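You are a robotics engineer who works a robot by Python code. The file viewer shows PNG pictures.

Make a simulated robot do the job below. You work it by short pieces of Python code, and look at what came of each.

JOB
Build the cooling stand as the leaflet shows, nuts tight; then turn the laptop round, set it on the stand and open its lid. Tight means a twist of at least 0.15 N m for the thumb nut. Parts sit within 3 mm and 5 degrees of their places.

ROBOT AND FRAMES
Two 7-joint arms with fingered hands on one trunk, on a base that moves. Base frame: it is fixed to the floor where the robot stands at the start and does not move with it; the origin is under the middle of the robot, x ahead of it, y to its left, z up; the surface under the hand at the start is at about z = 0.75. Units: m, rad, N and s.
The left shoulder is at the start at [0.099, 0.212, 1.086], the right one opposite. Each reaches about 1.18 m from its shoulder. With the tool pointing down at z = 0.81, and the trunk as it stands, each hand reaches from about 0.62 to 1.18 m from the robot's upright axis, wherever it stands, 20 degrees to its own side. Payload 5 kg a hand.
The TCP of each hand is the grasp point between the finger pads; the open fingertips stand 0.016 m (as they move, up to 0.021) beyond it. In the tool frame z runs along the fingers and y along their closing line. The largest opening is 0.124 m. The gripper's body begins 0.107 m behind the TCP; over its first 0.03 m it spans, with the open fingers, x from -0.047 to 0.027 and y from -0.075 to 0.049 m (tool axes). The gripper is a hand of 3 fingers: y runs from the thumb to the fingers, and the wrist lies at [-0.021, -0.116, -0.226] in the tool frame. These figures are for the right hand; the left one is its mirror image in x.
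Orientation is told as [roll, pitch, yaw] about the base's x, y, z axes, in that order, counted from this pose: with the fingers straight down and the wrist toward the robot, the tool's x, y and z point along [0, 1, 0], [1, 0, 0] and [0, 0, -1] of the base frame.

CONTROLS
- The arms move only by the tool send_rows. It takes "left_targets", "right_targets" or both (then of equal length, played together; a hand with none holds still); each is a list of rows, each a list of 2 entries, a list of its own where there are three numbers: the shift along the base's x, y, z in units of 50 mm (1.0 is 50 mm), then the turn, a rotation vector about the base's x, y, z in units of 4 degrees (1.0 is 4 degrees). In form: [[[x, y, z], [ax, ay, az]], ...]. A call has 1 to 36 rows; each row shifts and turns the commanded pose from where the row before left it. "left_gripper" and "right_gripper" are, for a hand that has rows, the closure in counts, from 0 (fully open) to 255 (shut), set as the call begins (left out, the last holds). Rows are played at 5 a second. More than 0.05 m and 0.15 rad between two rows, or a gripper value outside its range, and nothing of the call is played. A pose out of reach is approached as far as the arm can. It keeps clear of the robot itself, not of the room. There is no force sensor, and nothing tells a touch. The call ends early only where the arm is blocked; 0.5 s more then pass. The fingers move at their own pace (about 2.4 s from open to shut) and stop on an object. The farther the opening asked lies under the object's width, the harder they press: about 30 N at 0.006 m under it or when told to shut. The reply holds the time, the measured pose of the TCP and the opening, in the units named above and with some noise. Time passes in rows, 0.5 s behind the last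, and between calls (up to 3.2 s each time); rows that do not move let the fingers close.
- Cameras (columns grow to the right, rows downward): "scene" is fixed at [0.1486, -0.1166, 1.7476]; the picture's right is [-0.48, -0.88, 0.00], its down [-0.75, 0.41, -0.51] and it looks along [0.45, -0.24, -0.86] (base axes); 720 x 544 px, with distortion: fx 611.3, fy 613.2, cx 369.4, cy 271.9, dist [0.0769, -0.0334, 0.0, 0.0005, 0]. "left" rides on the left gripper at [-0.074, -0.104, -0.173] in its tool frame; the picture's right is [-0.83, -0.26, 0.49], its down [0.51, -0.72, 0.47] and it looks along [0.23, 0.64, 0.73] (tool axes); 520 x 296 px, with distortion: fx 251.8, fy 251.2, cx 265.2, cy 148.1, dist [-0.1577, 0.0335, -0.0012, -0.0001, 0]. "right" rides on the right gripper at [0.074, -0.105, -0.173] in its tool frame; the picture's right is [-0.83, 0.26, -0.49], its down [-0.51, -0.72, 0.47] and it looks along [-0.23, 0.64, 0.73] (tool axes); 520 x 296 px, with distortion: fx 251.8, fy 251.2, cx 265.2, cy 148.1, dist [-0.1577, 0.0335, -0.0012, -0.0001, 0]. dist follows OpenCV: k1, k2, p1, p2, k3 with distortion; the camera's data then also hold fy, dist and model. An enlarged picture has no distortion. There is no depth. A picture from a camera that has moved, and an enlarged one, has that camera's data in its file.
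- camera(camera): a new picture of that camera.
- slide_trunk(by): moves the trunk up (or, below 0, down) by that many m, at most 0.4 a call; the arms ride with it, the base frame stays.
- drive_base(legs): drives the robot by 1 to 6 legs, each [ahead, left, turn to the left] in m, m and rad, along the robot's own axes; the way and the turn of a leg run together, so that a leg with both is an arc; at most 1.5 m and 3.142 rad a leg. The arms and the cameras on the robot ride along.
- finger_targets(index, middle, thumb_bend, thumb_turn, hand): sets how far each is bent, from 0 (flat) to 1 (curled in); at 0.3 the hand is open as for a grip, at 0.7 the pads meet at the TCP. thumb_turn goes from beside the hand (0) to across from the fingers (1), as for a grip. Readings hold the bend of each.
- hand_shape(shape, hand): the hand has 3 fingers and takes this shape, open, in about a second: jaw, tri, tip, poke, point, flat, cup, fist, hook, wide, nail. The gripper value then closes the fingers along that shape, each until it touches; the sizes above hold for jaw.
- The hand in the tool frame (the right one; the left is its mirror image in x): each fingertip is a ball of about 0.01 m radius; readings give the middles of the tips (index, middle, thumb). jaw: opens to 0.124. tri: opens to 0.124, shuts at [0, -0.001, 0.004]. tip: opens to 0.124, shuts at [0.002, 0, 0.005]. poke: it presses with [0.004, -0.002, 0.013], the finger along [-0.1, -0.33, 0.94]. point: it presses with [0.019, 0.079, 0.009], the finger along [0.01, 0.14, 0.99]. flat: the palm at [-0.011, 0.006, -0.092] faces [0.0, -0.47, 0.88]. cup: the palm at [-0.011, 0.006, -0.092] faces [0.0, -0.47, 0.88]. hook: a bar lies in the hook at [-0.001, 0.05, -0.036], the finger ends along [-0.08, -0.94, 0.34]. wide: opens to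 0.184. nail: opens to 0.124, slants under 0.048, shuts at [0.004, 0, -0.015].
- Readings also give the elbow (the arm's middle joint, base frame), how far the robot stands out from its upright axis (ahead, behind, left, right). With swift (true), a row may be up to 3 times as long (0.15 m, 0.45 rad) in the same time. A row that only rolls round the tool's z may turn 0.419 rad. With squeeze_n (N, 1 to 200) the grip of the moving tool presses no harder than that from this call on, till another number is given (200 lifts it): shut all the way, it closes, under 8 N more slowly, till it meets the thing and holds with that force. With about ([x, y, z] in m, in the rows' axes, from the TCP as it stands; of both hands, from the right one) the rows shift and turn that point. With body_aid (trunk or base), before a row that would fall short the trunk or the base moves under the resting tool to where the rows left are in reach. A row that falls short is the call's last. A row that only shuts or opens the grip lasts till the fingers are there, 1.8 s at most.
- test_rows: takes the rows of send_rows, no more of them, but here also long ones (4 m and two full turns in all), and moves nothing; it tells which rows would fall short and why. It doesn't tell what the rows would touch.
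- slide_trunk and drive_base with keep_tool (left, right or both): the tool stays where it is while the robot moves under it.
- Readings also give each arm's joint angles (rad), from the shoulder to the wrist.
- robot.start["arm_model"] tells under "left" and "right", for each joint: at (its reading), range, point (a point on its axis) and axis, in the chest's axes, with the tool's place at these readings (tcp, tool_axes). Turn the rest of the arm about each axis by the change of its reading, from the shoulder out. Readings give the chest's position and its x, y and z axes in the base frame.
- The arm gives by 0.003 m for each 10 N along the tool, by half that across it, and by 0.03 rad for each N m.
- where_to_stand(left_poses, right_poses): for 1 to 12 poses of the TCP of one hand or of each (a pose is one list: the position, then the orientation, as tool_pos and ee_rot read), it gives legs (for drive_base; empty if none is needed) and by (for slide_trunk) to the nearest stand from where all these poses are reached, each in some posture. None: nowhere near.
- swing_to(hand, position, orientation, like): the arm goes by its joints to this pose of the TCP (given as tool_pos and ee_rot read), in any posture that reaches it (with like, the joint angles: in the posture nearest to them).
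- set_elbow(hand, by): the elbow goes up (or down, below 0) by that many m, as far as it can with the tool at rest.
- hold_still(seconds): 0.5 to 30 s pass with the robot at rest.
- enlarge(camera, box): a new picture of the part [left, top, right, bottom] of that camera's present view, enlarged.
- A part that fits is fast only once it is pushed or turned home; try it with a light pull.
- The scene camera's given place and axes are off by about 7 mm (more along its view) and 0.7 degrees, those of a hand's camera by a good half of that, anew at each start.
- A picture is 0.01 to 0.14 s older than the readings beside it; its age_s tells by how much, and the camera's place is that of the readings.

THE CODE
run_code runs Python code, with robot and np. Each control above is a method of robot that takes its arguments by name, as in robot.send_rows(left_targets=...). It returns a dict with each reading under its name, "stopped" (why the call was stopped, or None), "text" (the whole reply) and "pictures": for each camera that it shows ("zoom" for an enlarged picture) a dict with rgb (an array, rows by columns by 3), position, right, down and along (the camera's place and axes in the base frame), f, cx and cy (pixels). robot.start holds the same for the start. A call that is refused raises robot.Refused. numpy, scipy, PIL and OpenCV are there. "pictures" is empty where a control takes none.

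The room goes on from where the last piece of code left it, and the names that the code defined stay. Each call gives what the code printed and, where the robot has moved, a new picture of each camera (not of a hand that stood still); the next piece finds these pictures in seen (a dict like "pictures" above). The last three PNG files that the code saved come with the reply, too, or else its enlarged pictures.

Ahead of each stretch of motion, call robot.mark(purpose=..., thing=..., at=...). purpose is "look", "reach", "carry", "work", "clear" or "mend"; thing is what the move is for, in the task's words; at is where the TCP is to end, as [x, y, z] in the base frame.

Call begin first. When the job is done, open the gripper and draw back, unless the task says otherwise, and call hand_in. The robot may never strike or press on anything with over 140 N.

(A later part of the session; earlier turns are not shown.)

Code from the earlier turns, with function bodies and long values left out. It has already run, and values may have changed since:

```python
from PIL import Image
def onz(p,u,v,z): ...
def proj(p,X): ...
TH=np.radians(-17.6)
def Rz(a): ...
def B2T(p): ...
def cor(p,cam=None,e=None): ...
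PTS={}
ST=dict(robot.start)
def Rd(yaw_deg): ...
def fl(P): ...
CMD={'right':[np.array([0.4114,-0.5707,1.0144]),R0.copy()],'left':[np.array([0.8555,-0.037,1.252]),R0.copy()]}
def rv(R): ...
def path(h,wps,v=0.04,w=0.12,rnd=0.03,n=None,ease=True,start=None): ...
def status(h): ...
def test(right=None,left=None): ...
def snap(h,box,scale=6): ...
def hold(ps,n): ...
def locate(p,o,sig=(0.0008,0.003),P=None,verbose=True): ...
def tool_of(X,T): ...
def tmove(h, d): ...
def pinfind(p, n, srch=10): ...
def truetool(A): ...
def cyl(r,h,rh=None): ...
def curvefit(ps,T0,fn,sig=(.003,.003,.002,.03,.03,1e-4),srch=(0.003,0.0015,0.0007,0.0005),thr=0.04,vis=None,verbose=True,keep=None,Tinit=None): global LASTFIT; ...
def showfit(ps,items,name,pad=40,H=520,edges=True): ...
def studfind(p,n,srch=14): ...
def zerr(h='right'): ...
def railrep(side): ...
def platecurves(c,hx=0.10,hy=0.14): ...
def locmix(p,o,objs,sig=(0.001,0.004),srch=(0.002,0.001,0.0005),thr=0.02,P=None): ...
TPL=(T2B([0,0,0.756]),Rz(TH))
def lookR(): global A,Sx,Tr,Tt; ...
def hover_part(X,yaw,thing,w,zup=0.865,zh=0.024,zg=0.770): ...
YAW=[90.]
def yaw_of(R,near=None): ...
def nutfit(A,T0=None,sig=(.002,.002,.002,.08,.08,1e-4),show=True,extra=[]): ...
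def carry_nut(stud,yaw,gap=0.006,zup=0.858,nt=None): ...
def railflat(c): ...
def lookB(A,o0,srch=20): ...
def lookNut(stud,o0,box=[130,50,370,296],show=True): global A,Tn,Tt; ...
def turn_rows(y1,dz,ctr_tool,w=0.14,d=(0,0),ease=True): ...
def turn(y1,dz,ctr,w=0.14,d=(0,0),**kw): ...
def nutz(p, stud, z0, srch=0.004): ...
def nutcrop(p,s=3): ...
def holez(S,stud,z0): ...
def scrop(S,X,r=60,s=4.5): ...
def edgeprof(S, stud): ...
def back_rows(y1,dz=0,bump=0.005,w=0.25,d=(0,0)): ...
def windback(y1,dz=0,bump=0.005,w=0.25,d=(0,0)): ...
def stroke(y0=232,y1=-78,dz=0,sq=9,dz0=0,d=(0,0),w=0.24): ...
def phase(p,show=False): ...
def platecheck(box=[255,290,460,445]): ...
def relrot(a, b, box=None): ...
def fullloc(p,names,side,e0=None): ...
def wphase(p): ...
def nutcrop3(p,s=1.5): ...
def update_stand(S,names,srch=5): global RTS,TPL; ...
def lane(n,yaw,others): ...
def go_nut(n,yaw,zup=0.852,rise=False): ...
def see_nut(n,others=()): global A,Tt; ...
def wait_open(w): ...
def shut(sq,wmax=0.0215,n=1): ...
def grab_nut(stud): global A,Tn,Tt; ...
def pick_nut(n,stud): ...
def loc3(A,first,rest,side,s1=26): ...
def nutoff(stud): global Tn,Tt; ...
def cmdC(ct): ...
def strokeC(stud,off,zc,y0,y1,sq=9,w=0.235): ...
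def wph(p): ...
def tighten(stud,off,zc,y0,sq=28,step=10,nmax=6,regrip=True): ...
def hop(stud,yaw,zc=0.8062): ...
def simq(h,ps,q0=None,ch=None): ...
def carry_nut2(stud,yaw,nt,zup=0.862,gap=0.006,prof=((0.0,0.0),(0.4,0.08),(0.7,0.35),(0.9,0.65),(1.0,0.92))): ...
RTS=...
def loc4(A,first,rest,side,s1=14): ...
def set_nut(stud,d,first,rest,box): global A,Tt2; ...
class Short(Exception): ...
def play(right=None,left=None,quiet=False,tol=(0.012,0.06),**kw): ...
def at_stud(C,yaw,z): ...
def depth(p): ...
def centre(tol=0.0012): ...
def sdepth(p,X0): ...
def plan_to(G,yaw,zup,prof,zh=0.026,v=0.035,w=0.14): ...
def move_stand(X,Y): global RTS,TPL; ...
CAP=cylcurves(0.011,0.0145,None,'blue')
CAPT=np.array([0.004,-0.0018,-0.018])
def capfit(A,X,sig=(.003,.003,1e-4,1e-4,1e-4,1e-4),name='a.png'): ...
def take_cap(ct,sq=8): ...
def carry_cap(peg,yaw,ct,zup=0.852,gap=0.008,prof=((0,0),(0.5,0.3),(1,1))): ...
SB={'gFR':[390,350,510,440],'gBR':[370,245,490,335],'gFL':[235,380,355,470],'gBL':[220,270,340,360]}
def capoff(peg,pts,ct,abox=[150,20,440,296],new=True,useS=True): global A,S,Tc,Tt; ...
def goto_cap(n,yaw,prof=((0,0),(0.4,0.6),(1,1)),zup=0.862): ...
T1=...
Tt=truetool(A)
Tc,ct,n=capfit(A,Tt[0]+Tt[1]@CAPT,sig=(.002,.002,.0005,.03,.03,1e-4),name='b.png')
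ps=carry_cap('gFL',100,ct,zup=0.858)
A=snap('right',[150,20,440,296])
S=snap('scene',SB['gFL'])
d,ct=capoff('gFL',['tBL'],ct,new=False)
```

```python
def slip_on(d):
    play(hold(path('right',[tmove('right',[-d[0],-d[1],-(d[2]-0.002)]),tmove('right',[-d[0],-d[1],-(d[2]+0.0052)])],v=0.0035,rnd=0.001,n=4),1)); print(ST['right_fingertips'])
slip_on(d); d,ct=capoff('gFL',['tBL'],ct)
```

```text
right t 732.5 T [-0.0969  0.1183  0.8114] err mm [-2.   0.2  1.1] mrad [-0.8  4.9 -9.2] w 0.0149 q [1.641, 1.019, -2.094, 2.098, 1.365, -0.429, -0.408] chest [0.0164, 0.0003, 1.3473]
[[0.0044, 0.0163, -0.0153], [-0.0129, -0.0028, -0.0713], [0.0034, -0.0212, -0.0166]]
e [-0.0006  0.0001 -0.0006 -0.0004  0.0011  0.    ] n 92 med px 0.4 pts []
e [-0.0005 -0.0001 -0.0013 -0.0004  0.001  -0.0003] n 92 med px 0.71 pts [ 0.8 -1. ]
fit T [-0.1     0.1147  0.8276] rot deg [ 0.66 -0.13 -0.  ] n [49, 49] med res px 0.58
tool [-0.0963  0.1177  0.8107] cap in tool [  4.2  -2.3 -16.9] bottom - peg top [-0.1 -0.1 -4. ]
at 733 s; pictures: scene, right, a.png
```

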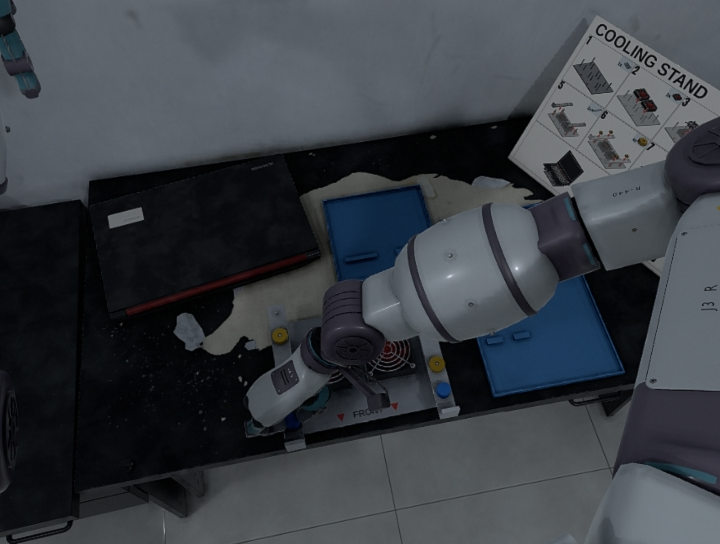

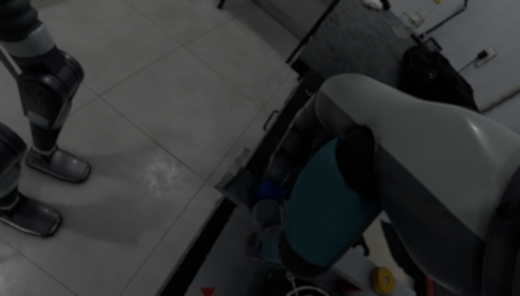

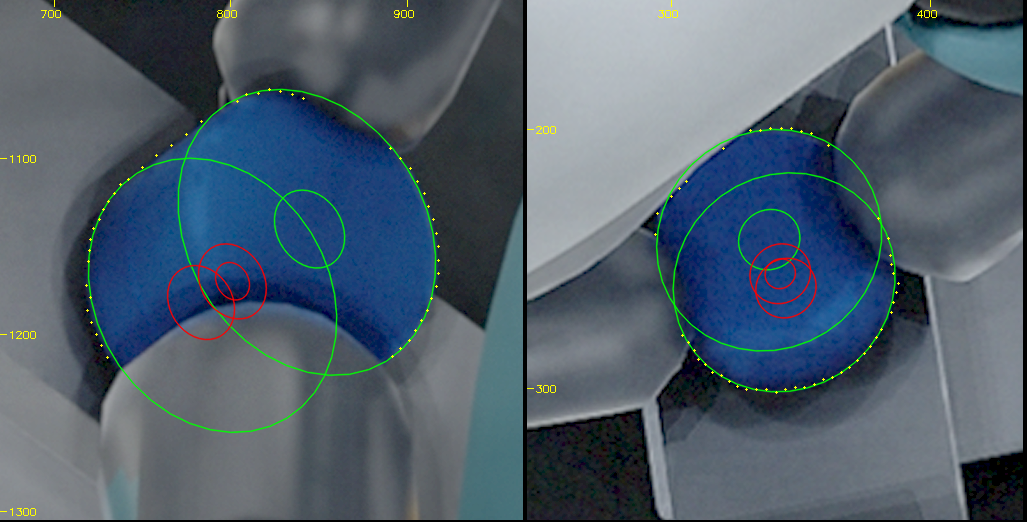

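```python
def press_cap(peg,pts,ct,tot=0.010,**kw):
    robot.mark(purpose='work',thing='cap',at=fl(CMD['right'][0]-[0,0,0.003]))
    play([tmove('right',[0,0,-tot*f]) for f in (0,0.15,0.35,0.55,0.8,1,1)],right_gripper=255,squeeze_n=28); print(ST['right_fingertips'])
    d,c=capoff(peg,pts,ct-[0,0,0.0015],**kw); print('cap top',Tc[0][2].round(4)); return d,c
def pull_cap(peg,pts,ct,**kw):
    z=zerr()/1000
    play([tmove('right',[0,0,z_]) for z_ in (z*0.5,z,z,z+0.002,z+0.004,z+0.005)],right_gripper=255,squeeze_n=4); print(ST['right_fingertips'])
    d,c=capoff(peg,pts,ct+[0,0,0.003],**kw); print('cap top',Tc[0][2].round(4)); return d,c
d,ct=press_cap('gFL',['tBL'],ct)
if d[2]<-0.005: d,ct=pull_cap('gFL',['tBL'],ct)
```

```text
right t 734.2 T [-0.0955  0.119   0.8062] err mm [-0.6  0.9  5.9] mrad [  4.8   1.8 -12.2] w 0.0158 q [1.63, 1.018, -2.093, 2.091, 1.367, -0.421, -0.415] chest [0.0155, 0.0009, 1.3473]
[[0.0062, 0.0154, -0.0154], [-0.0129, -0.0028, -0.0713], [0.0033, -0.0203, -0.0183]]
e [-0.001   0.0003  0.0006  0.001  -0.0013  0.    ] n 90 med px 0.53 pts []
e [-0.0008  0.0002  0.0004  0.0007 -0.002  -0.0007] n 88 med px 0.75 pts [ 0.8 -1. ]
fit T [-0.1     0.1151  0.826 ] rot deg [ 0.29 -0.96  0.  ] n [52, 39] med res px 0.7
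tool [-0.096   0.118   0.8076] cap in tool [  4.6  -2.1 -18.3] bottom - peg top [ 0.   0.2 -5.7]
cap top 0.826
right t 735.8 T [-0.0974  0.1169  0.8104] err mm [-2.5 -1.2 -0.8] mrad [ -0.7   3.9 -12.2] w 0.0135 q [1.646, 1.018, -2.103, 2.098, 1.361, -0.424, -0.401] chest [0.0151, -0.0, 1.3484]
[[0.0048, 0.0169, -0.0138], [-0.0121, -0.0028, -0.0687], [0.0027, -0.0211, -0.016]]
e [-0.0004 -0.0008  0.0009  0.0036  0.0005 -0.0001] n 91 med px 0.39 pts []
e [-0.0002 -0.001   0.0008  0.0029 -0.0008 -0.0015] n 83 med px 0.73 pts [ 0.8 -1.2]
fit T [-0.1     0.1149  0.8258] rot deg [ 1.02 -1.14 -0.  ] n [50, 51] med res px 0.55
tool [-0.0967  0.1176  0.8107] cap in tool [  3.8  -2.1 -15.1] bottom - peg top [ 0.1  0.2 -5.8]
cap top 0.8258
at 736 s; pictures: scene, a.png
```

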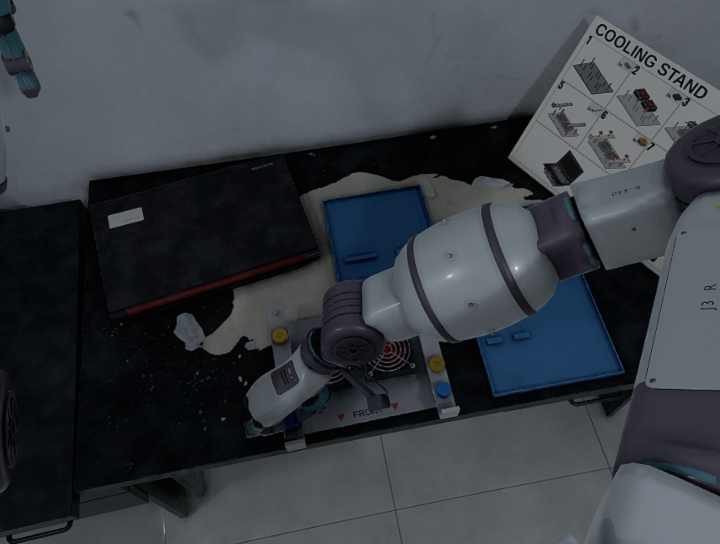

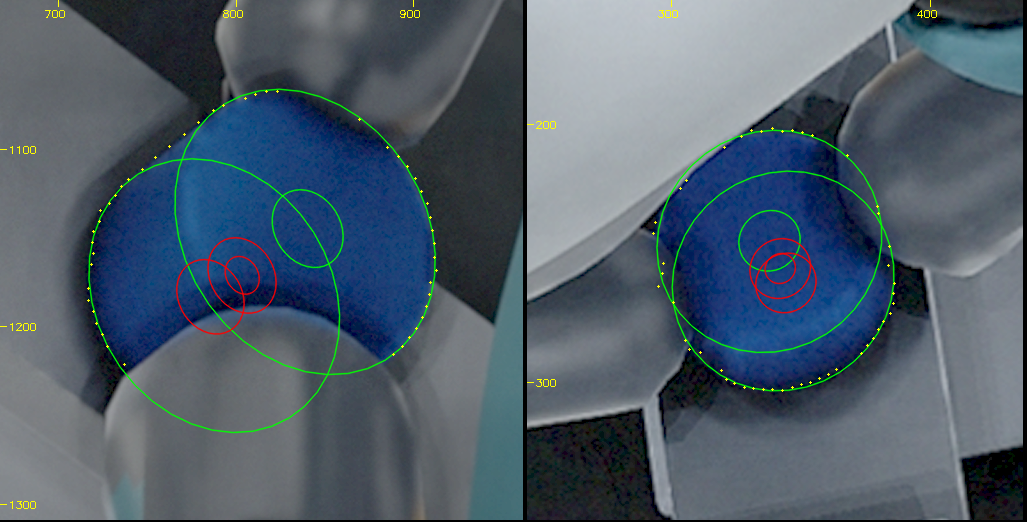

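```python
goto_cap('c3',162,prof=((0,0),(0.3,0.45),(0.62,0.8),(1,1)))
A=snap('right',[170,140,320,296]); Tc,ct,n=capfit(A,PTS['c3'])
Image.fromarray(np.clip(A['rgb'].astype(float)*1.6,0,255).astype(np.uint8)).save('b.png')
S=snap('scene',SB['gFL']); T1=curvefit([S],(PTS['gFL']+[0,0,0.008],Rz(TH)),CAP,sig=(1e-4,1e-4,.003,1e-4,1e-4,1e-4),srch=(0.002,0.001,0.0005),thr=0.03)
```

```text
20 every row is in reach
ri max q6 -0.44 max step 0.3
[(np.float64(-0.095), np.float64(0.118), np.float64(0.826)), (np.float64(-0.08), np.float64(0.079), np.float64(0.854)), (np.float64(-0.057), np.float64(0.016), np.float64(0.854)), (np.float64(-0.033), np.float64(-0.048), np.float64(0.854)), (np.float64(-0.009), np.float64(-0.111), np.float64(0.854)), (np.float64(0.014), np.float64(-0.174), np.float64(0.854)), (np.float64(0.038), np.float64(-0.237), np.float64(0.846)), (np.float64(0.061), np.float64(-0.3), np.float64(0.835)), (np.float64(0.084), np.float64(-0.362), np.float64(0.823)), (np.float64(0.101), np.float64(-0.407), np.float64(0.793))]
right t 742.1 T [ 0.099  -0.4086  0.7778] err mm [-2.4  0.1 -0.8] mrad [  0.   -3.2 -12.3] w 0.0338 q [1.532, 1.157, -1.998, 0.998, 2.122, -1.525, -2.831] chest [0.0151, -0.0, 1.3481]
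fit T [ 0.102  -0.4124  0.7686] rot deg [-0.  0.  0.] n [54] med res px 0.31
cap in tool [ 2.1 -0.9  9.7] axis in tool deg [-0.1 -0.1]
fit T [-0.0998  0.1151  0.8254] rot deg [ 0. -0. -0.] n [75] med res px 0.53
at 742 s; pictures: scene, right, a.png, b.png
```

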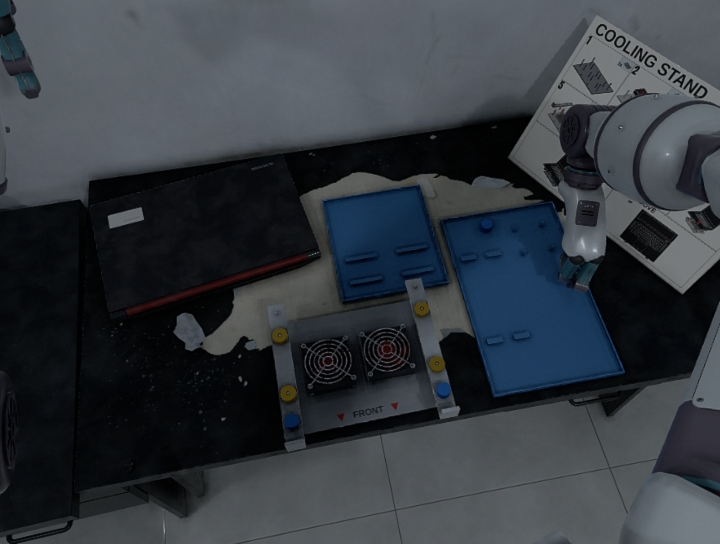

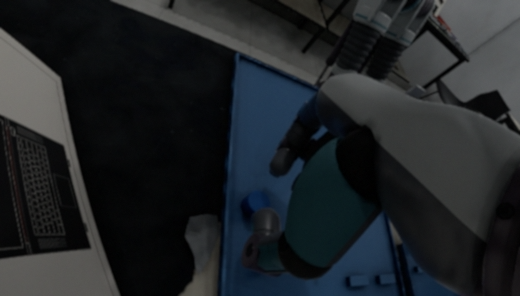

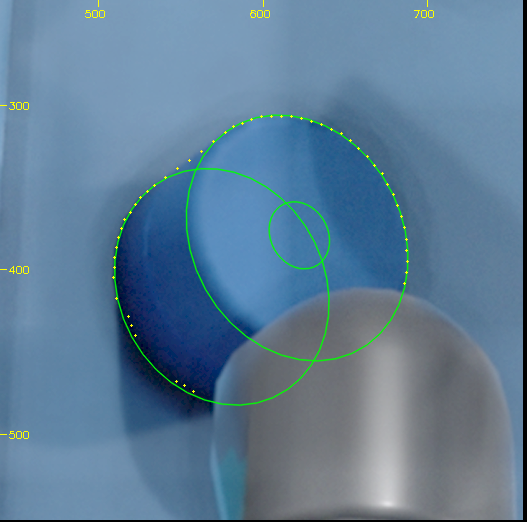

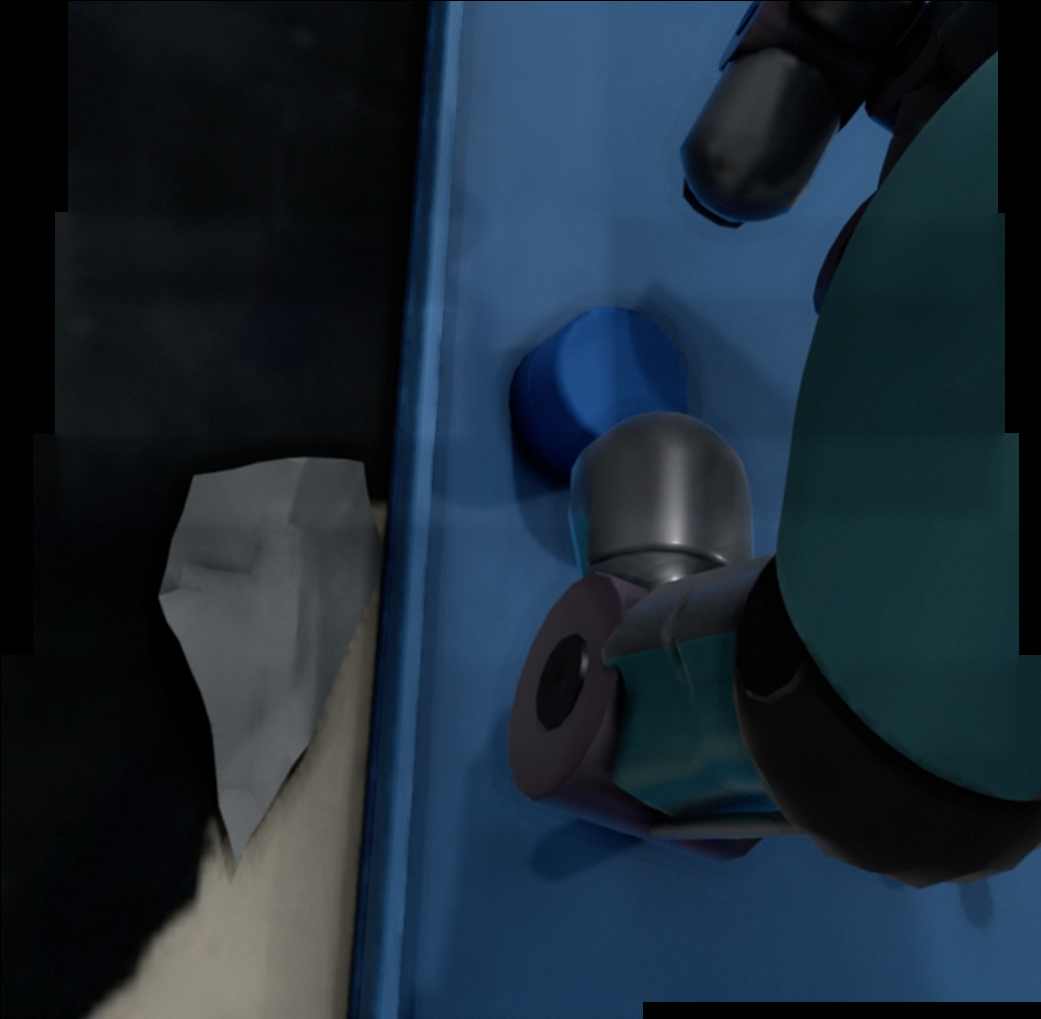

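```python
take_cap(ct+[0,0,-0.0003])
A=snap('right',[205,140,310,235]); Tt=truetool(A); Tc,ct,n=capfit(A,Tt[0]+Tt[1]@CAPT,sig=(.002,.002,.0005,.03,.03,1e-4),name='b.png')
assert ST['right_grip_width']>0.011 and np.linalg.norm(ct-CAPT)<0.003
ps=carry_cap('gBR',100,ct,zup=0.85,prof=((0,0.1),(0.5,0.55),(1,0.97))); print([tuple(B2T(p).round(3).tolist()) for p,R in ps][::2])
play(hold(ps,1)); YAW[0]=100
A=snap('right',[60,20,440,296]); S=snap('scene',SB['gBR']); Image.fromarray(np.clip(A['rgb'].astype(float)*1.6,0,255).astype(np.uint8)[::2,::2]).save('c.png')
d,ct=capoff('gBR',['tFR'],ct,new=False)
```

```text
right t 743.3 T [ 0.0993 -0.4076  0.7511] err mm [-1.8 -1.1 -0.1] mrad [  1.   -3.5 -12.3] w 0.0338 q [1.504, 1.117, -2.028, 0.949, 2.161, -1.492, -2.862] chest [0.0158, 0.0009, 1.3474]
shut t 744.6 w 0.0171 [[0.0046, 0.0156, -0.0156], [-0.0116, -0.004, -0.0587], [0.0027, -0.0214, -0.0167]]
fit T [ 0.1005 -0.413   0.769 ] rot deg [ 0.48 -1.03 -0.  ] n [62] med res px 0.5
cap in tool [  4.8  -1.8 -18.1] axis in tool deg [0.8 0.6]
15 every row is in reach
ri max q6 -0.8 max step 0.15
[(0.101, -0.407, 0.755), (0.101, -0.407, 0.775), (0.101, -0.388, 0.811), (0.101, -0.334, 0.841), (0.1, -0.273, 0.849), (0.1, -0.21, 0.85), (0.1, -0.145, 0.846), (0.1, -0.12, 0.822)]
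right t 748.3 T [ 0.098  -0.1209  0.8218] err mm [-1.7 -1.2  0.3] mrad [  1.8   1.3 -13.2] w 0.0137 q [1.648, 1.236, -1.986, 1.593, 2.292, -0.794, -1.557] chest [0.0141, -0.0007, 1.3476]
e [-0.003  -0.0002  0.0019  0.0023  0.0048  0.0019] n 321 med px 0.6 pts []
e [-0.0036 -0.0014  0.0012 -0.0014  0.0064  0.0018] n 323 med px 0.63 pts [ 0.7 -1.8]
fit T [ 0.0922 -0.1228  0.8376] rot deg [-0.1  -1.76  0.  ] n [52, 19] med res px 0.56
tool [ 0.0968 -0.1197  0.8205] cap in tool [  5.   -2.3 -17.1] bottom - peg top [-2.1  0.2  6. ]
at 748 s; pictures: scene, right, b.png, c.png, a.png
```

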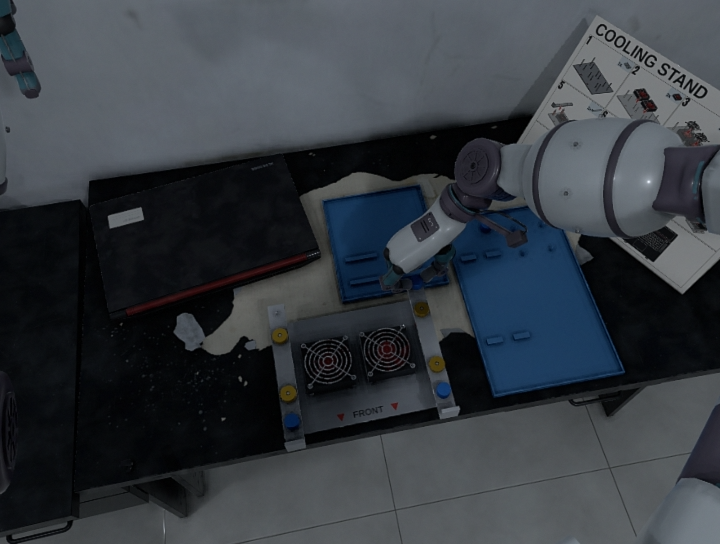

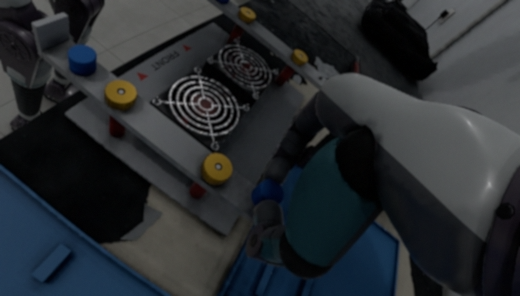

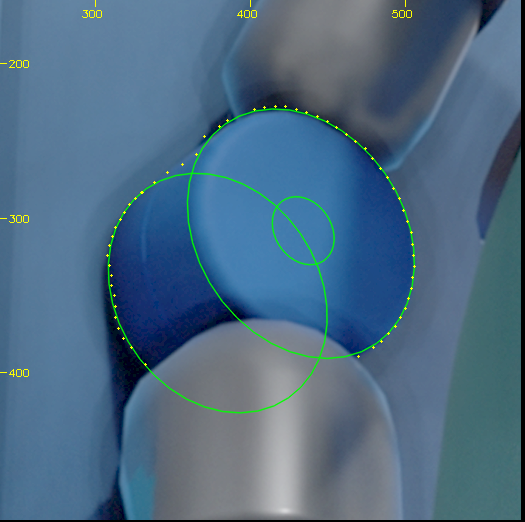

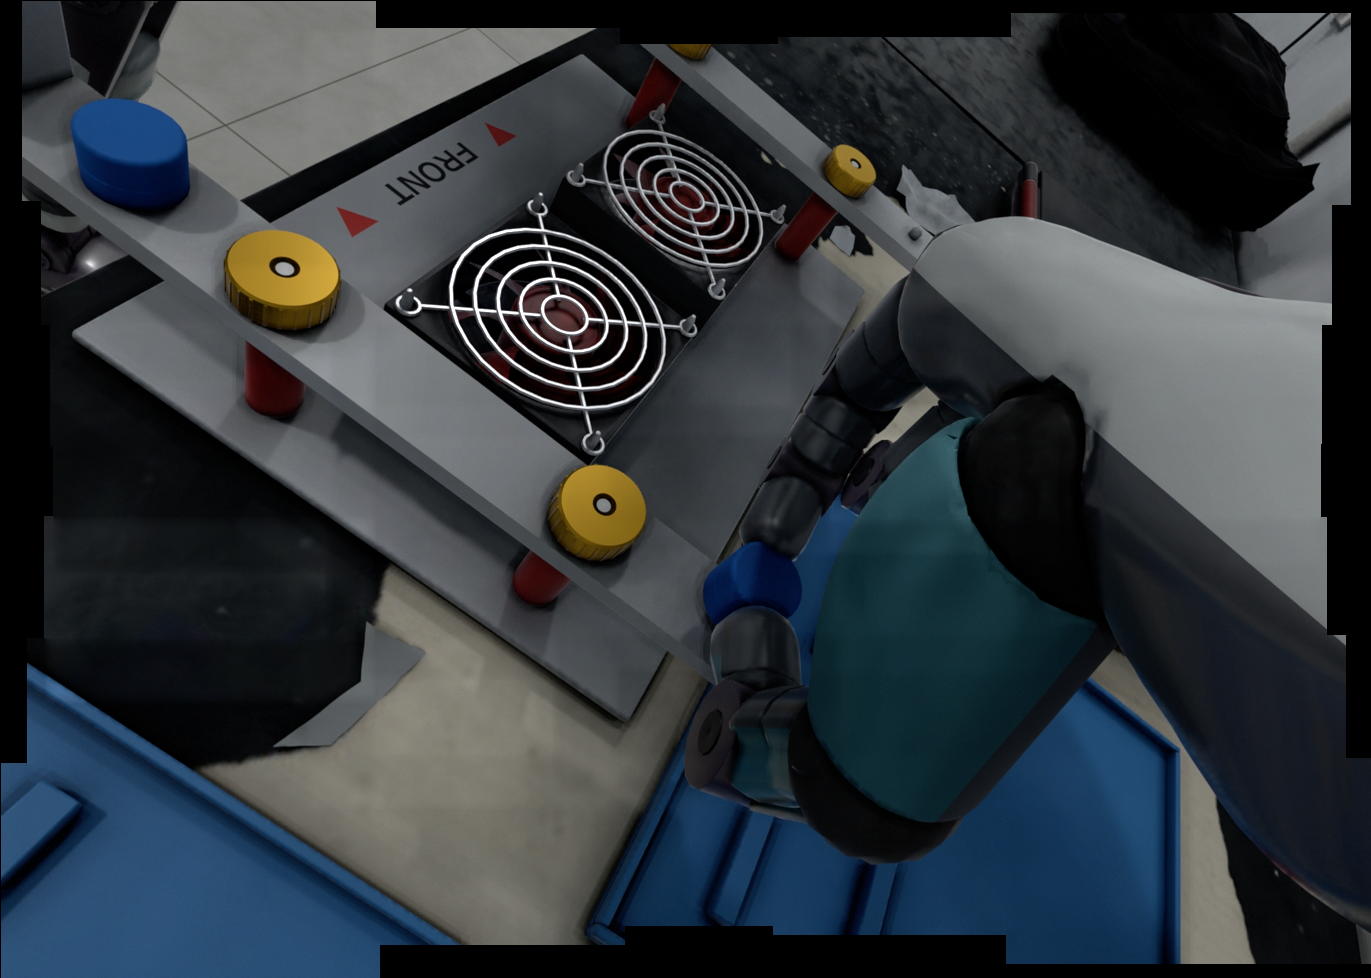

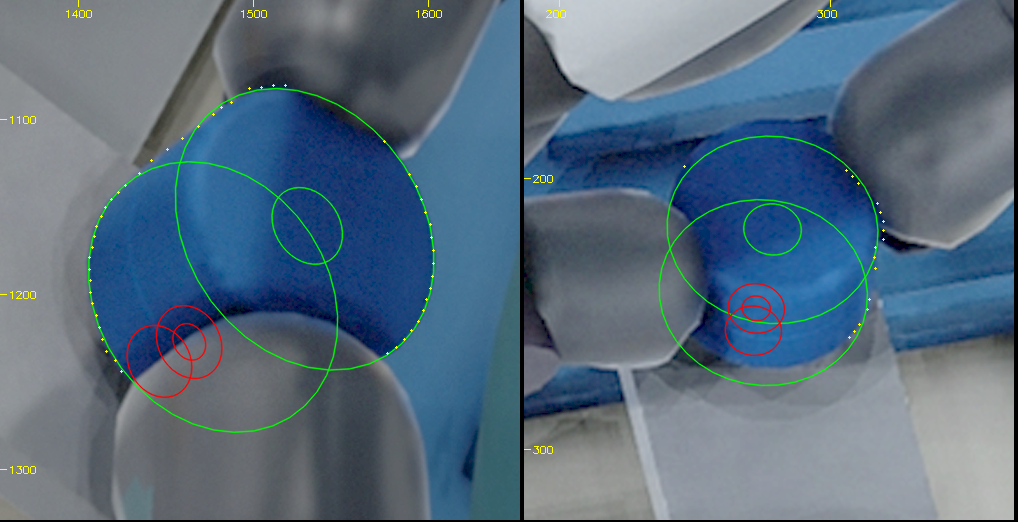

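```python
A.pop('e',None)
o={'tFR':(570,536),'tBR':(1208,1010),'tBL':(1710,328)}
locate(A,o,sig=(0.002,0.005))
o={n:studfind(A,n,5) for n in o}; locate(A,o,sig=(0.002,0.005))
o.update({n:pinfind(A,n,6) for n in ['p2FR','p2BR','p2FL','p2BL','p1FR','p1BR','p1FL','p1BL']}); locate(A,o,sig=(0.002,0.005))
Tt=truetool(A); print(B2T(Tt[0]))
Tr=curvefit([A],RTS['R'],railflat,sig=(.002,.002,1e-5,1e-5,1e-5,.01),thr=0.02,srch=(0.0015,0.001,0.0005)); print('in plate',(1000*tool_of(Tr[0],TPL)).round(2),np.degrees(rv(TPL[1].T@Tr[1])).round(2))
Tc=curvefit([A],(Tt[0]+Tt[1]@ct,Rz(TH)),CAP,sig=(.002,.002,.0004,.03,.03,1e-4),srch=(0.003,0.002,0.001,0.0005),thr=0.03)
Tc=curvefit([A,S],Tc,CAP,sig=(.002,.002,.001,.03,.03,1e-4),srch=(0.002,0.001,0.0005),thr=0.03)
showfit([A,S],[(Tc,cyl(0.011,0.0145,0.003),(0,255,0)),((PTS['gBR']-[0,0,0.0015],np.eye(3)),cyl(0.003,0.005,0.0015),(255,0,0))],'a.png',pad=50)
d=Rz(TH).T@(Tc[0]-0.0145*Tc[1][:,2]-PTS['gBR']); print((1000*d).round(1),(1000*tool_of(Tc[0],Tt)).round(1))
```

```text
view e [-0.0016 -0.0012 -0.0002 -0.0012  0.0019  0.0004] res px {'tFR': 0.2, 'tBR': 0.3, 'tBL': 0.2}
view e [-0.0012 -0.0013 -0.0002 -0.0016  0.0012  0.0011] res px {'tFR': 0.2, 'tBR': 0.2, 'tBL': 0.2}
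view e [-0.0008 -0.0007 -0.0002  0.0014 -0.0007  0.0031] res px {'tFR': 2.2, 'tBR': 0.2, 'tBL': 2.1, 'p2FR': 1.8, 'p2BR': 1.5, 'p2FL': 0.7, 'p2BL': 0.8, 'p1FR': 0.5, 'p1BR': 0.6, 'p1FL': 0.0, 'p1BL': 0.6}
[ 0.0977 -0.1201  0.822 ]
fit T [-0.0013 -0.123   0.8106] rot deg [-0.  -0.   0.2] n [91] med res px 0.43
in plate [   0.29 -119.56   54.62] [-0.   -0.   -0.63]
fit T [ 0.0932 -0.1232  0.839 ] rot deg [-0.39 -1.32 -0.  ] n [51] med res px 0.34
fit T [ 0.0931 -0.1234  0.8393] rot deg [-0.45 -1.78 -0.  ] n [53, 48] med res px 0.27
[-1.2 -0.4  7.6] [  5.1  -2.4 -17.3]
at 748 s; pictures: a.png
```

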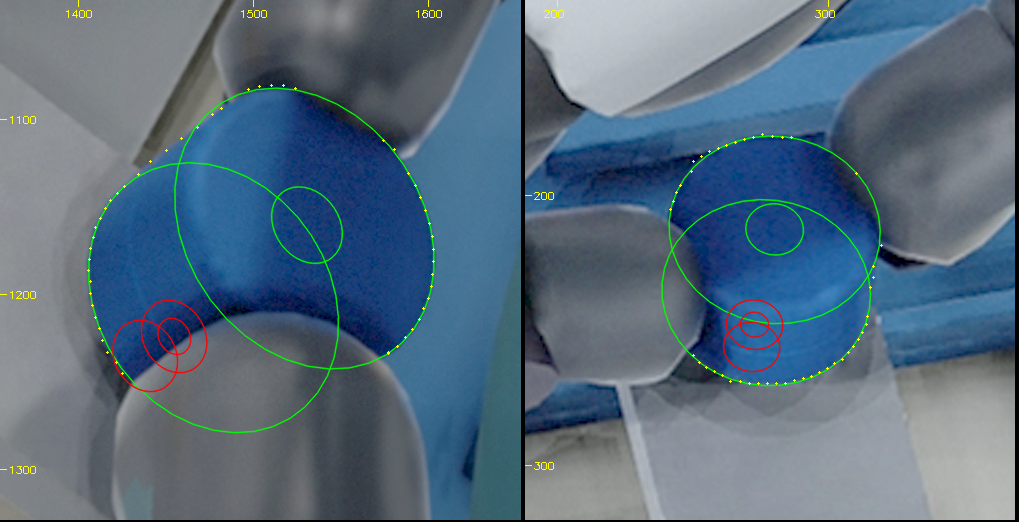

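```python
_capoff=capoff
def capoff(peg,pts,ct,abox=[60,20,400,296],new=True):
    global A,S,Tt,Tc
    if peg[1]=='F': return _capoff(peg,pts,ct,new=new)
    if new: A=snap('right',abox); S=snap('scene',SB[peg])
    A.pop('e',None)
    o={n:studfind(A,n,20) for n in pts if n[0]=='t'}; locate(A,o,sig=(0.002,0.005),verbose=False)
    o={n:(studfind(A,n,6) if n[0]=='t' else pinfind(A,n,6)) for n in pts}; locate(A,o,sig=(0.002,0.005))
    Tt=truetool(A)
    Tc=curvefit([A],(Tt[0]+Tt[1]@ct,Rz(TH)),CAP,sig=(.002,.002,.0006,.03,.03,1e-4),srch=(0.003,0.002,0.001,0.0005),thr=0.03,verbose=False)
    Tc=curvefit([A,S],Tc,CAP,sig=(.002,.002,.001,.03,.03,1e-4),srch=(0.002,0.001,0.0005),thr=0.03)
    showfit([A,S],[(Tc,cyl(0.011,0.0145,0.003),(0,255,0)),((PTS[peg]-[0,0,0.0015],np.eye(3)),cyl(0.003,0.005,0.0015),(255,0,0))],'a.png',pad=50)
    d=Rz(TH).T@(Tc[0]-0.0145*Tc[1][:,2]-PTS[peg]); c=tool_of(Tc[0],Tt)
    print('tool',B2T(Tt[0]),'cap in tool',(1000*c).round(1),'bottom - peg top',(1000*d).round(1)); return d,c
ct=tool_of(Tc[0],Tt); pts=['tFR','tBR','tBL','p2FR','p2BR','p2FL','p2BL']
slip_on(d); d,ct=capoff('gBR',pts,ct)
```

```text
right t 749.6 T [ 0.0984 -0.1204  0.809 ] err mm [-2.4 -1.2  0.3] mrad [  3.8   1.7 -13.2] w 0.0144 q [1.618, 1.22, -1.976, 1.571, 2.304, -0.784, -1.58] chest [0.0142, -0.0005, 1.3476]
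[[0.0053, 0.0147, -0.0148], [-0.0125, -0.0028, -0.071], [0.0026, -0.0209, -0.0165]]
view e [ 0.0006 -0.0007 -0.0008  0.0021 -0.0009  0.0002] res px {'tFR': 2.2, 'tBR': 0.5, 'tBL': 2.1, 'p2FR': 2.0, 'p2BR': 1.7, 'p2FL': 0.7, 'p2BL': 1.4}
fit T [ 0.0939 -0.1233  0.8271] rot deg [-0.63 -0.82  0.  ] n [56, 54] med res px 0.49
tool [ 0.099  -0.1196  0.8089] cap in tool [  5.7  -2.7 -18.1] bottom - peg top [-0.6 -0.4 -4.6]
at 750 s; pictures: scene, right, a.png
```

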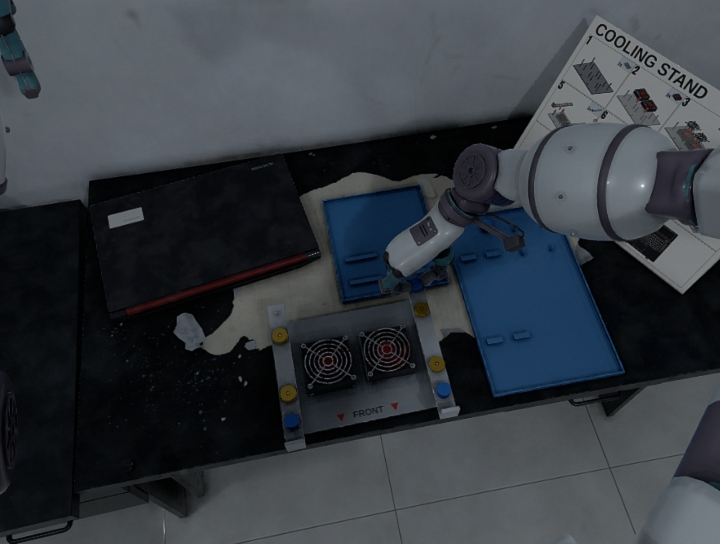

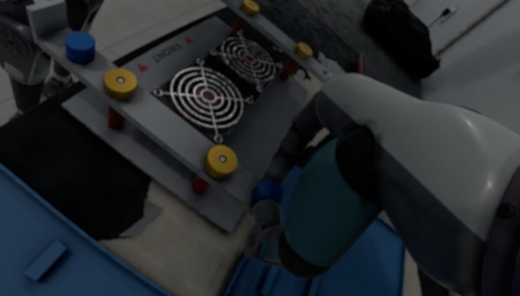

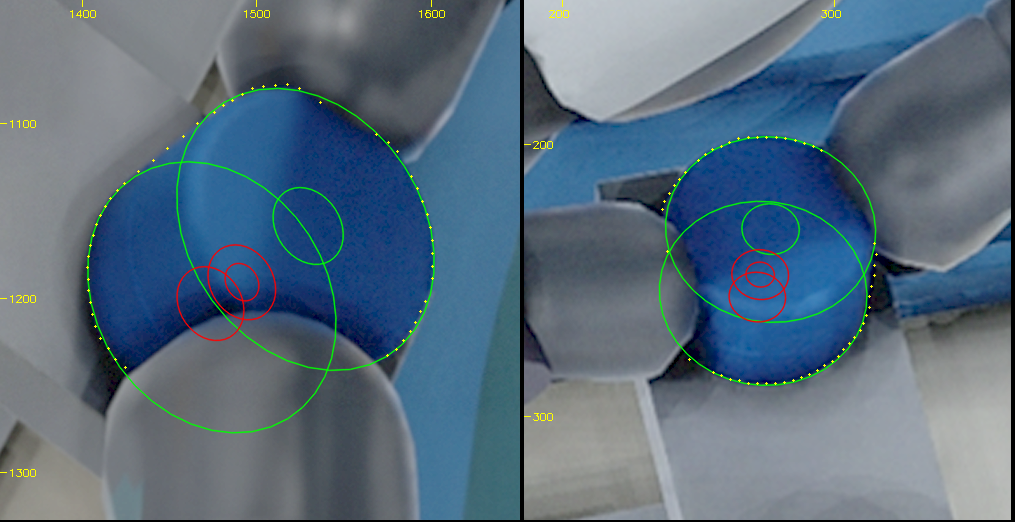

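```python
d,ct=press_cap('gBR',pts,ct,tot=0.0095)
if d[2]<-0.005: d,ct=pull_cap('gBR',pts,ct)
```

```text
right t 751.4 T [ 0.0964 -0.1193  0.8031] err mm [-4.4 -0.1  3.9] mrad [  4.3   4.8 -12.2] w 0.0108 q [1.599, 1.216, -1.967, 1.562, 2.318, -0.782, -1.595] chest [0.0131, 0.0007, 1.3481]
[[0.0065, 0.0107, -0.0173], [-0.0125, -0.0028, -0.071], [0.003, -0.0172, -0.0185]]
view e [-0.0006 -0.0018 -0.0008 -0.0013  0.0013 -0.0014] res px {'tFR': 2.4, 'tBR': 0.7, 'tBL': 2.3, 'p2FR': 2.4, 'p2BR': 2.2, 'p2FL': 0.2, 'p2BL': 1.6}
fit T [ 0.0894 -0.1231  0.8234] rot deg [0.05 0.02 0.  ] n [6, 1] med res px 0.8
tool [ 0.0952 -0.1189  0.8034] cap in tool [  6.4  -3.  -20. ] bottom - peg top [-5.3  0.  -8.3]
cap top 0.8234
right t 758.1 T [ 0.0989 -0.1209  0.8041] err mm [-1.9 -1.7 -4. ] mrad [  1.1   5.3 -14.2] w 0.0092 q [1.604, 1.218, -1.963, 1.566, 2.307, -0.787, -1.581] chest [0.0153, 0.0001, 1.3483]
[[0.0054, 0.0133, -0.015], [-0.0124, -0.0034, -0.0693], [0.0034, -0.0178, -0.0174]]
view e [-0.0019 -0.0026  0.0012 -0.0007 -0.      0.0009] res px {'tFR': 2.4, 'tBR': 0.4, 'tBL': 2.3, 'p2FR': 1.8, 'p2BR': 2.0, 'p2FL': 1.0, 'p2BL': 1.5}
fit T [ 0.0929 -0.1219  0.8227] rot deg [0.07 0.03 0.  ] n [7, 9] med res px 0.5
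tool [ 0.0974 -0.119   0.8055] cap in tool [  5.   -2.  -17.2] bottom - peg top [-1.8  1.2 -8.9]
cap top 0.8227
at 759 s; pictures: scene, right, a.png
```

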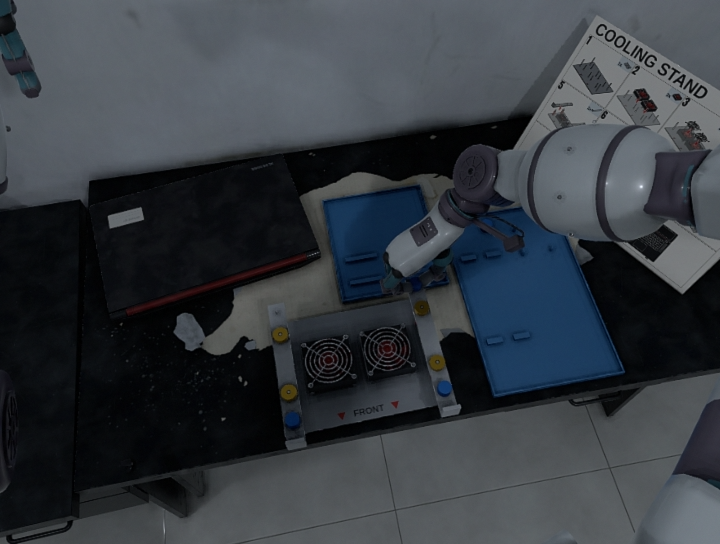

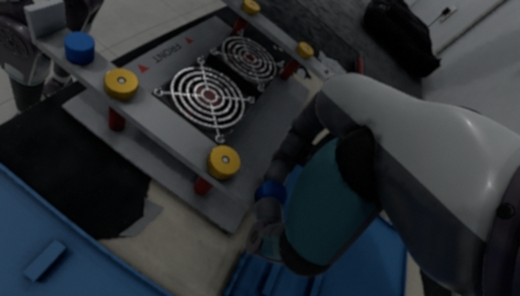

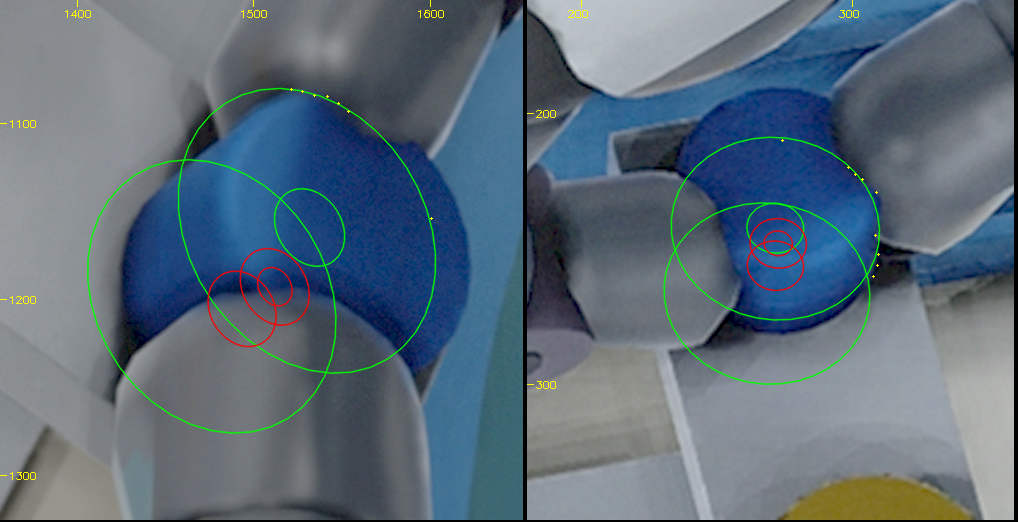

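```python
S=snap('scene',[250,240,480,460]); Image.fromarray(np.clip(S['rgb'].astype(float)*1.5,0,255).astype(np.uint8)).save('a.png')
A=snap('right',[160,110,340,290]); Image.fromarray(np.clip(A['rgb'].astype(float)*2,0,255).astype(np.uint8)).save('b.png')
q=cor(S)
for n in ['tBL','tFL','tBR','tFR']:
    uv=studfind(S,n,22); print(n,np.round(uv),(1000*Rz(TH).T@(onz(q,*uv,PTS[n][2])-PTS[n])).round(1))
status('right'); print(ST['right_fingertips'],ST['right_bend'])
```

```text
tBL [180. 565.] [ 1.7 -0.9 -0. ]
tFL [231. 909.] [ 1.6 -1.2  0. ]
tBR [1028.  403.] [ 2.6 -0.8  0. ]
tFR [1120.  731.] [ 2.4 -1.1  0. ]
right t 758.1 T [ 0.0989 -0.1209  0.8041] err mm [-1.9 -1.7 -4. ] mrad [  1.1   5.3 -14.2] w 0.0092 q [1.604, 1.218, -1.963, 1.566, 2.307, -0.787, -1.581] chest [0.0153, 0.0001, 1.3483]
[[0.0054, 0.0133, -0.015], [-0.0124, -0.0034, -0.0693], [0.0034, -0.0178, -0.0174]] [0.74, 1.0, 0.5, 1.0]
at 759 s; pictures: a.png, b.png
```

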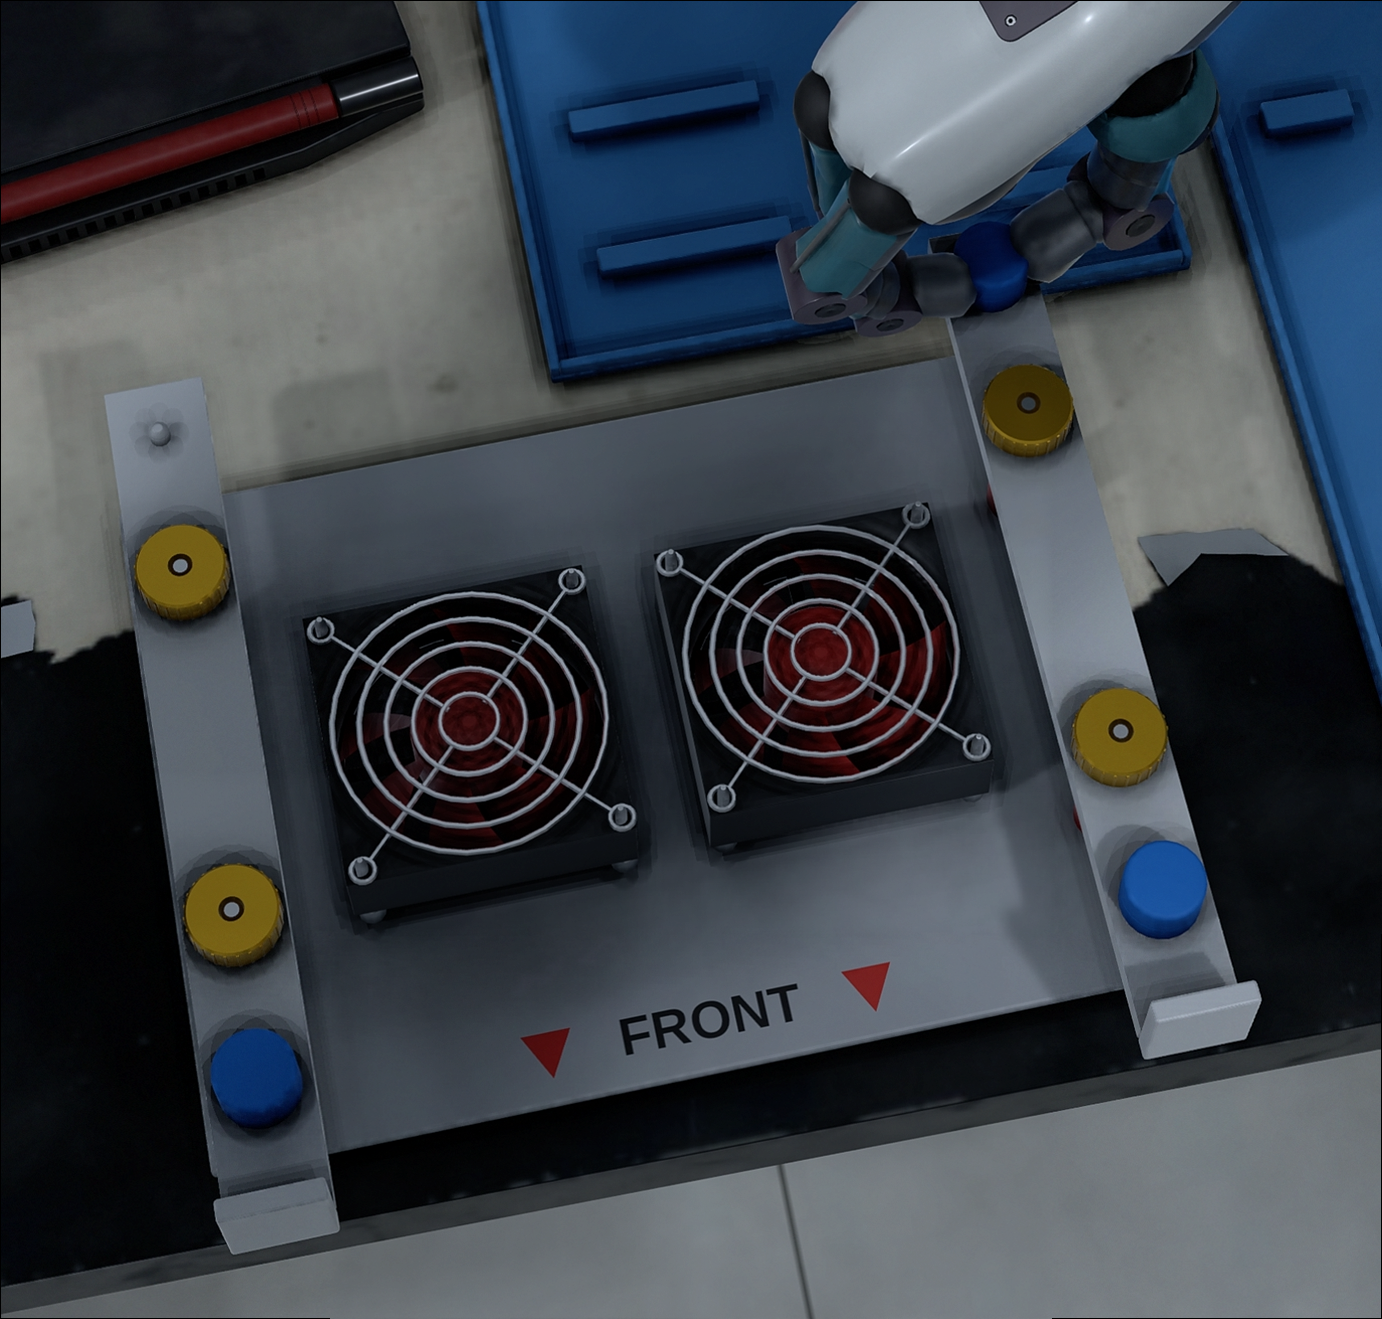

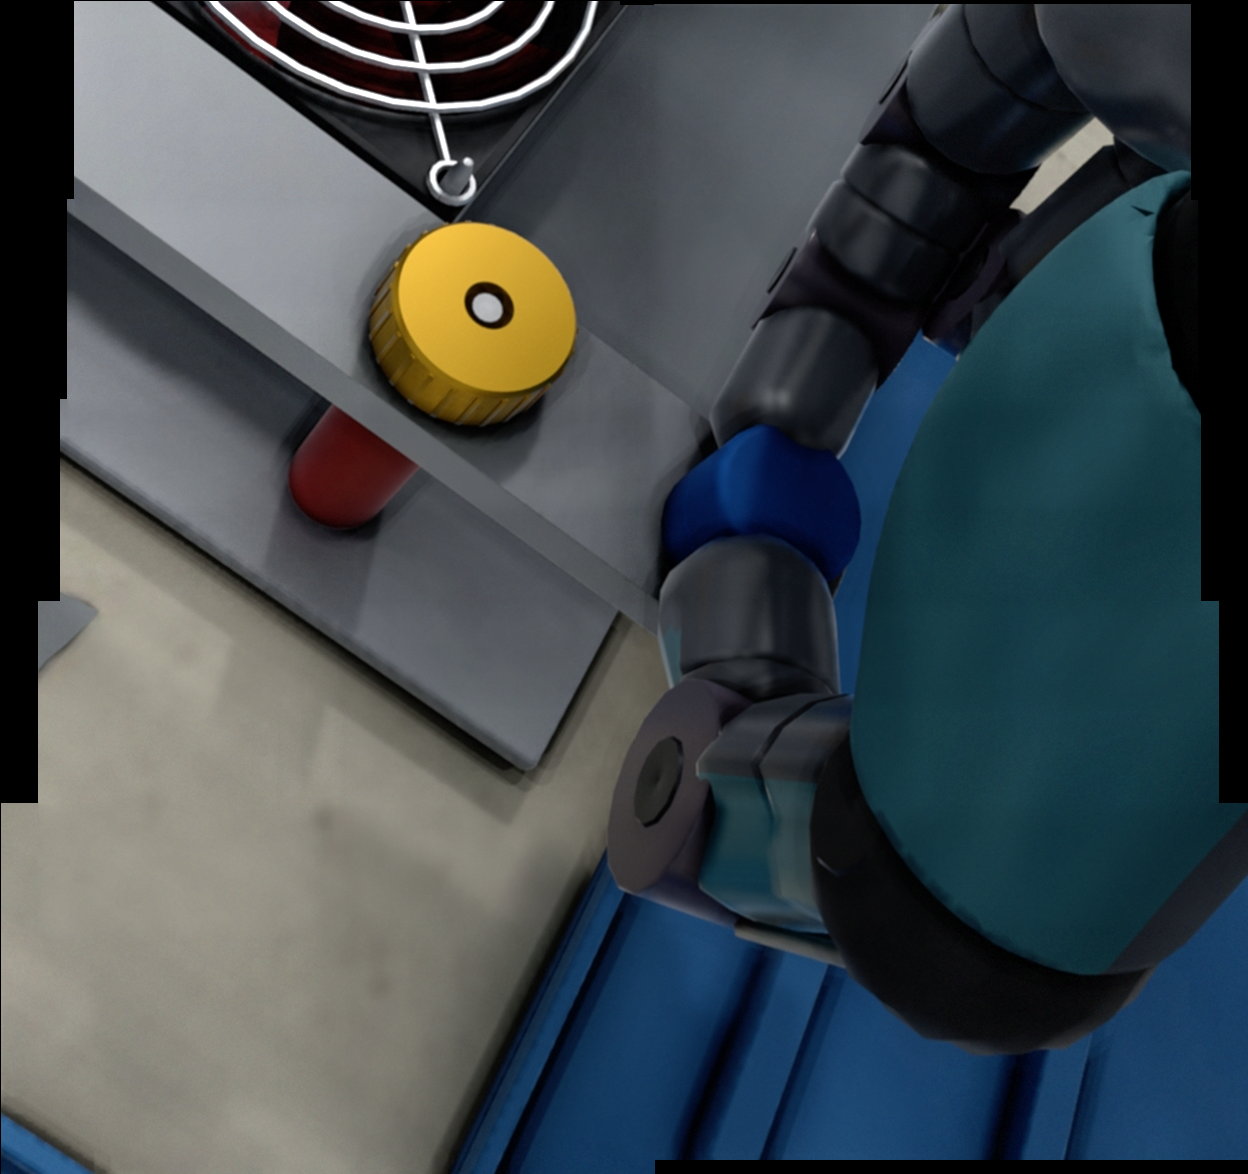

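```python
robot.mark(purpose='mend',thing='cap',at=fl(CMD['right'][0]))
play([tmove('right',[0,0,-0.002]),tmove('right',[0,0,-0.0035])],quiet=True); status('right')
wait_open(0.033); status('right'); print(ST['right_fingertips'])
S=snap('scene',[250,240,480,460]); q=cor(S)
for n in ['tBL','tFL','tBR','tFR']:
    uv=studfind(S,n,22); print(n,np.round(uv),(1000*Rz(TH).T@(onz(q,*uv,PTS[n][2])-PTS[n])).round(1))
update_stand(S,['tBL','tFL','tBR','tFR'],srch=14)
d,ct=capoff('gBR',pts,np.array([0.003,-0.002,-0.021]))
```

```text
right t 759.7 T [ 0.0973 -0.1197  0.8057] err mm [-3.5 -0.5  1.1] mrad [ -8.6   2.6 -14.3] w 0.0105 q [1.606, 1.216, -1.967, 1.567, 2.29, -0.785, -1.567] chest [0.0136, 0.0001, 1.3482]
right t 760.7 T [ 0.099  -0.1213  0.8044] err mm [-1.8 -2.1 -0.2] mrad [ -1.   -0.2 -14.2] w 0.0335 q [1.602, 1.218, -1.963, 1.566, 2.297, -0.784, -1.58] chest [0.014, -0.0003, 1.3482]
[[0.0045, 0.0274, -0.014], [-0.013, -0.0041, -0.0575], [0.0031, -0.0262, -0.0161]]
tBL [180. 565.] [ 1.7 -0.9 -0. ]
tFL [231. 909.] [ 1.6 -1.3  0. ]
tBR [1028.  403.] [ 2.6 -0.8  0. ]
tFR [1120.  731.] [ 2.4 -1.1  0. ]
shift mm [ 2.06 -1.02  0.  ] deg 0.199 res [0.03 0.05 0.09 0.1 ]
view e [-0.0009 -0.0006  0.0011  0.0023 -0.001   0.0011] res px {'tFR': 2.2, 'tBR': 0.4, 'tBL': 2.0, 'p2FR': 1.8, 'p2BR': 1.7, 'p2FL': 1.0, 'p2BL': 1.2}
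fit T [ 0.0969 -0.1216  0.826 ] rot deg [ 0.66 -0.34  0.  ] n [74, 78] med res px 0.53
tool [ 0.099  -0.1203  0.8045] cap in tool [  2.3  -1.  -21.5] bottom - peg top [-0.2  2.3 -5.6]
at 761 s; pictures: scene, right, a.png
```

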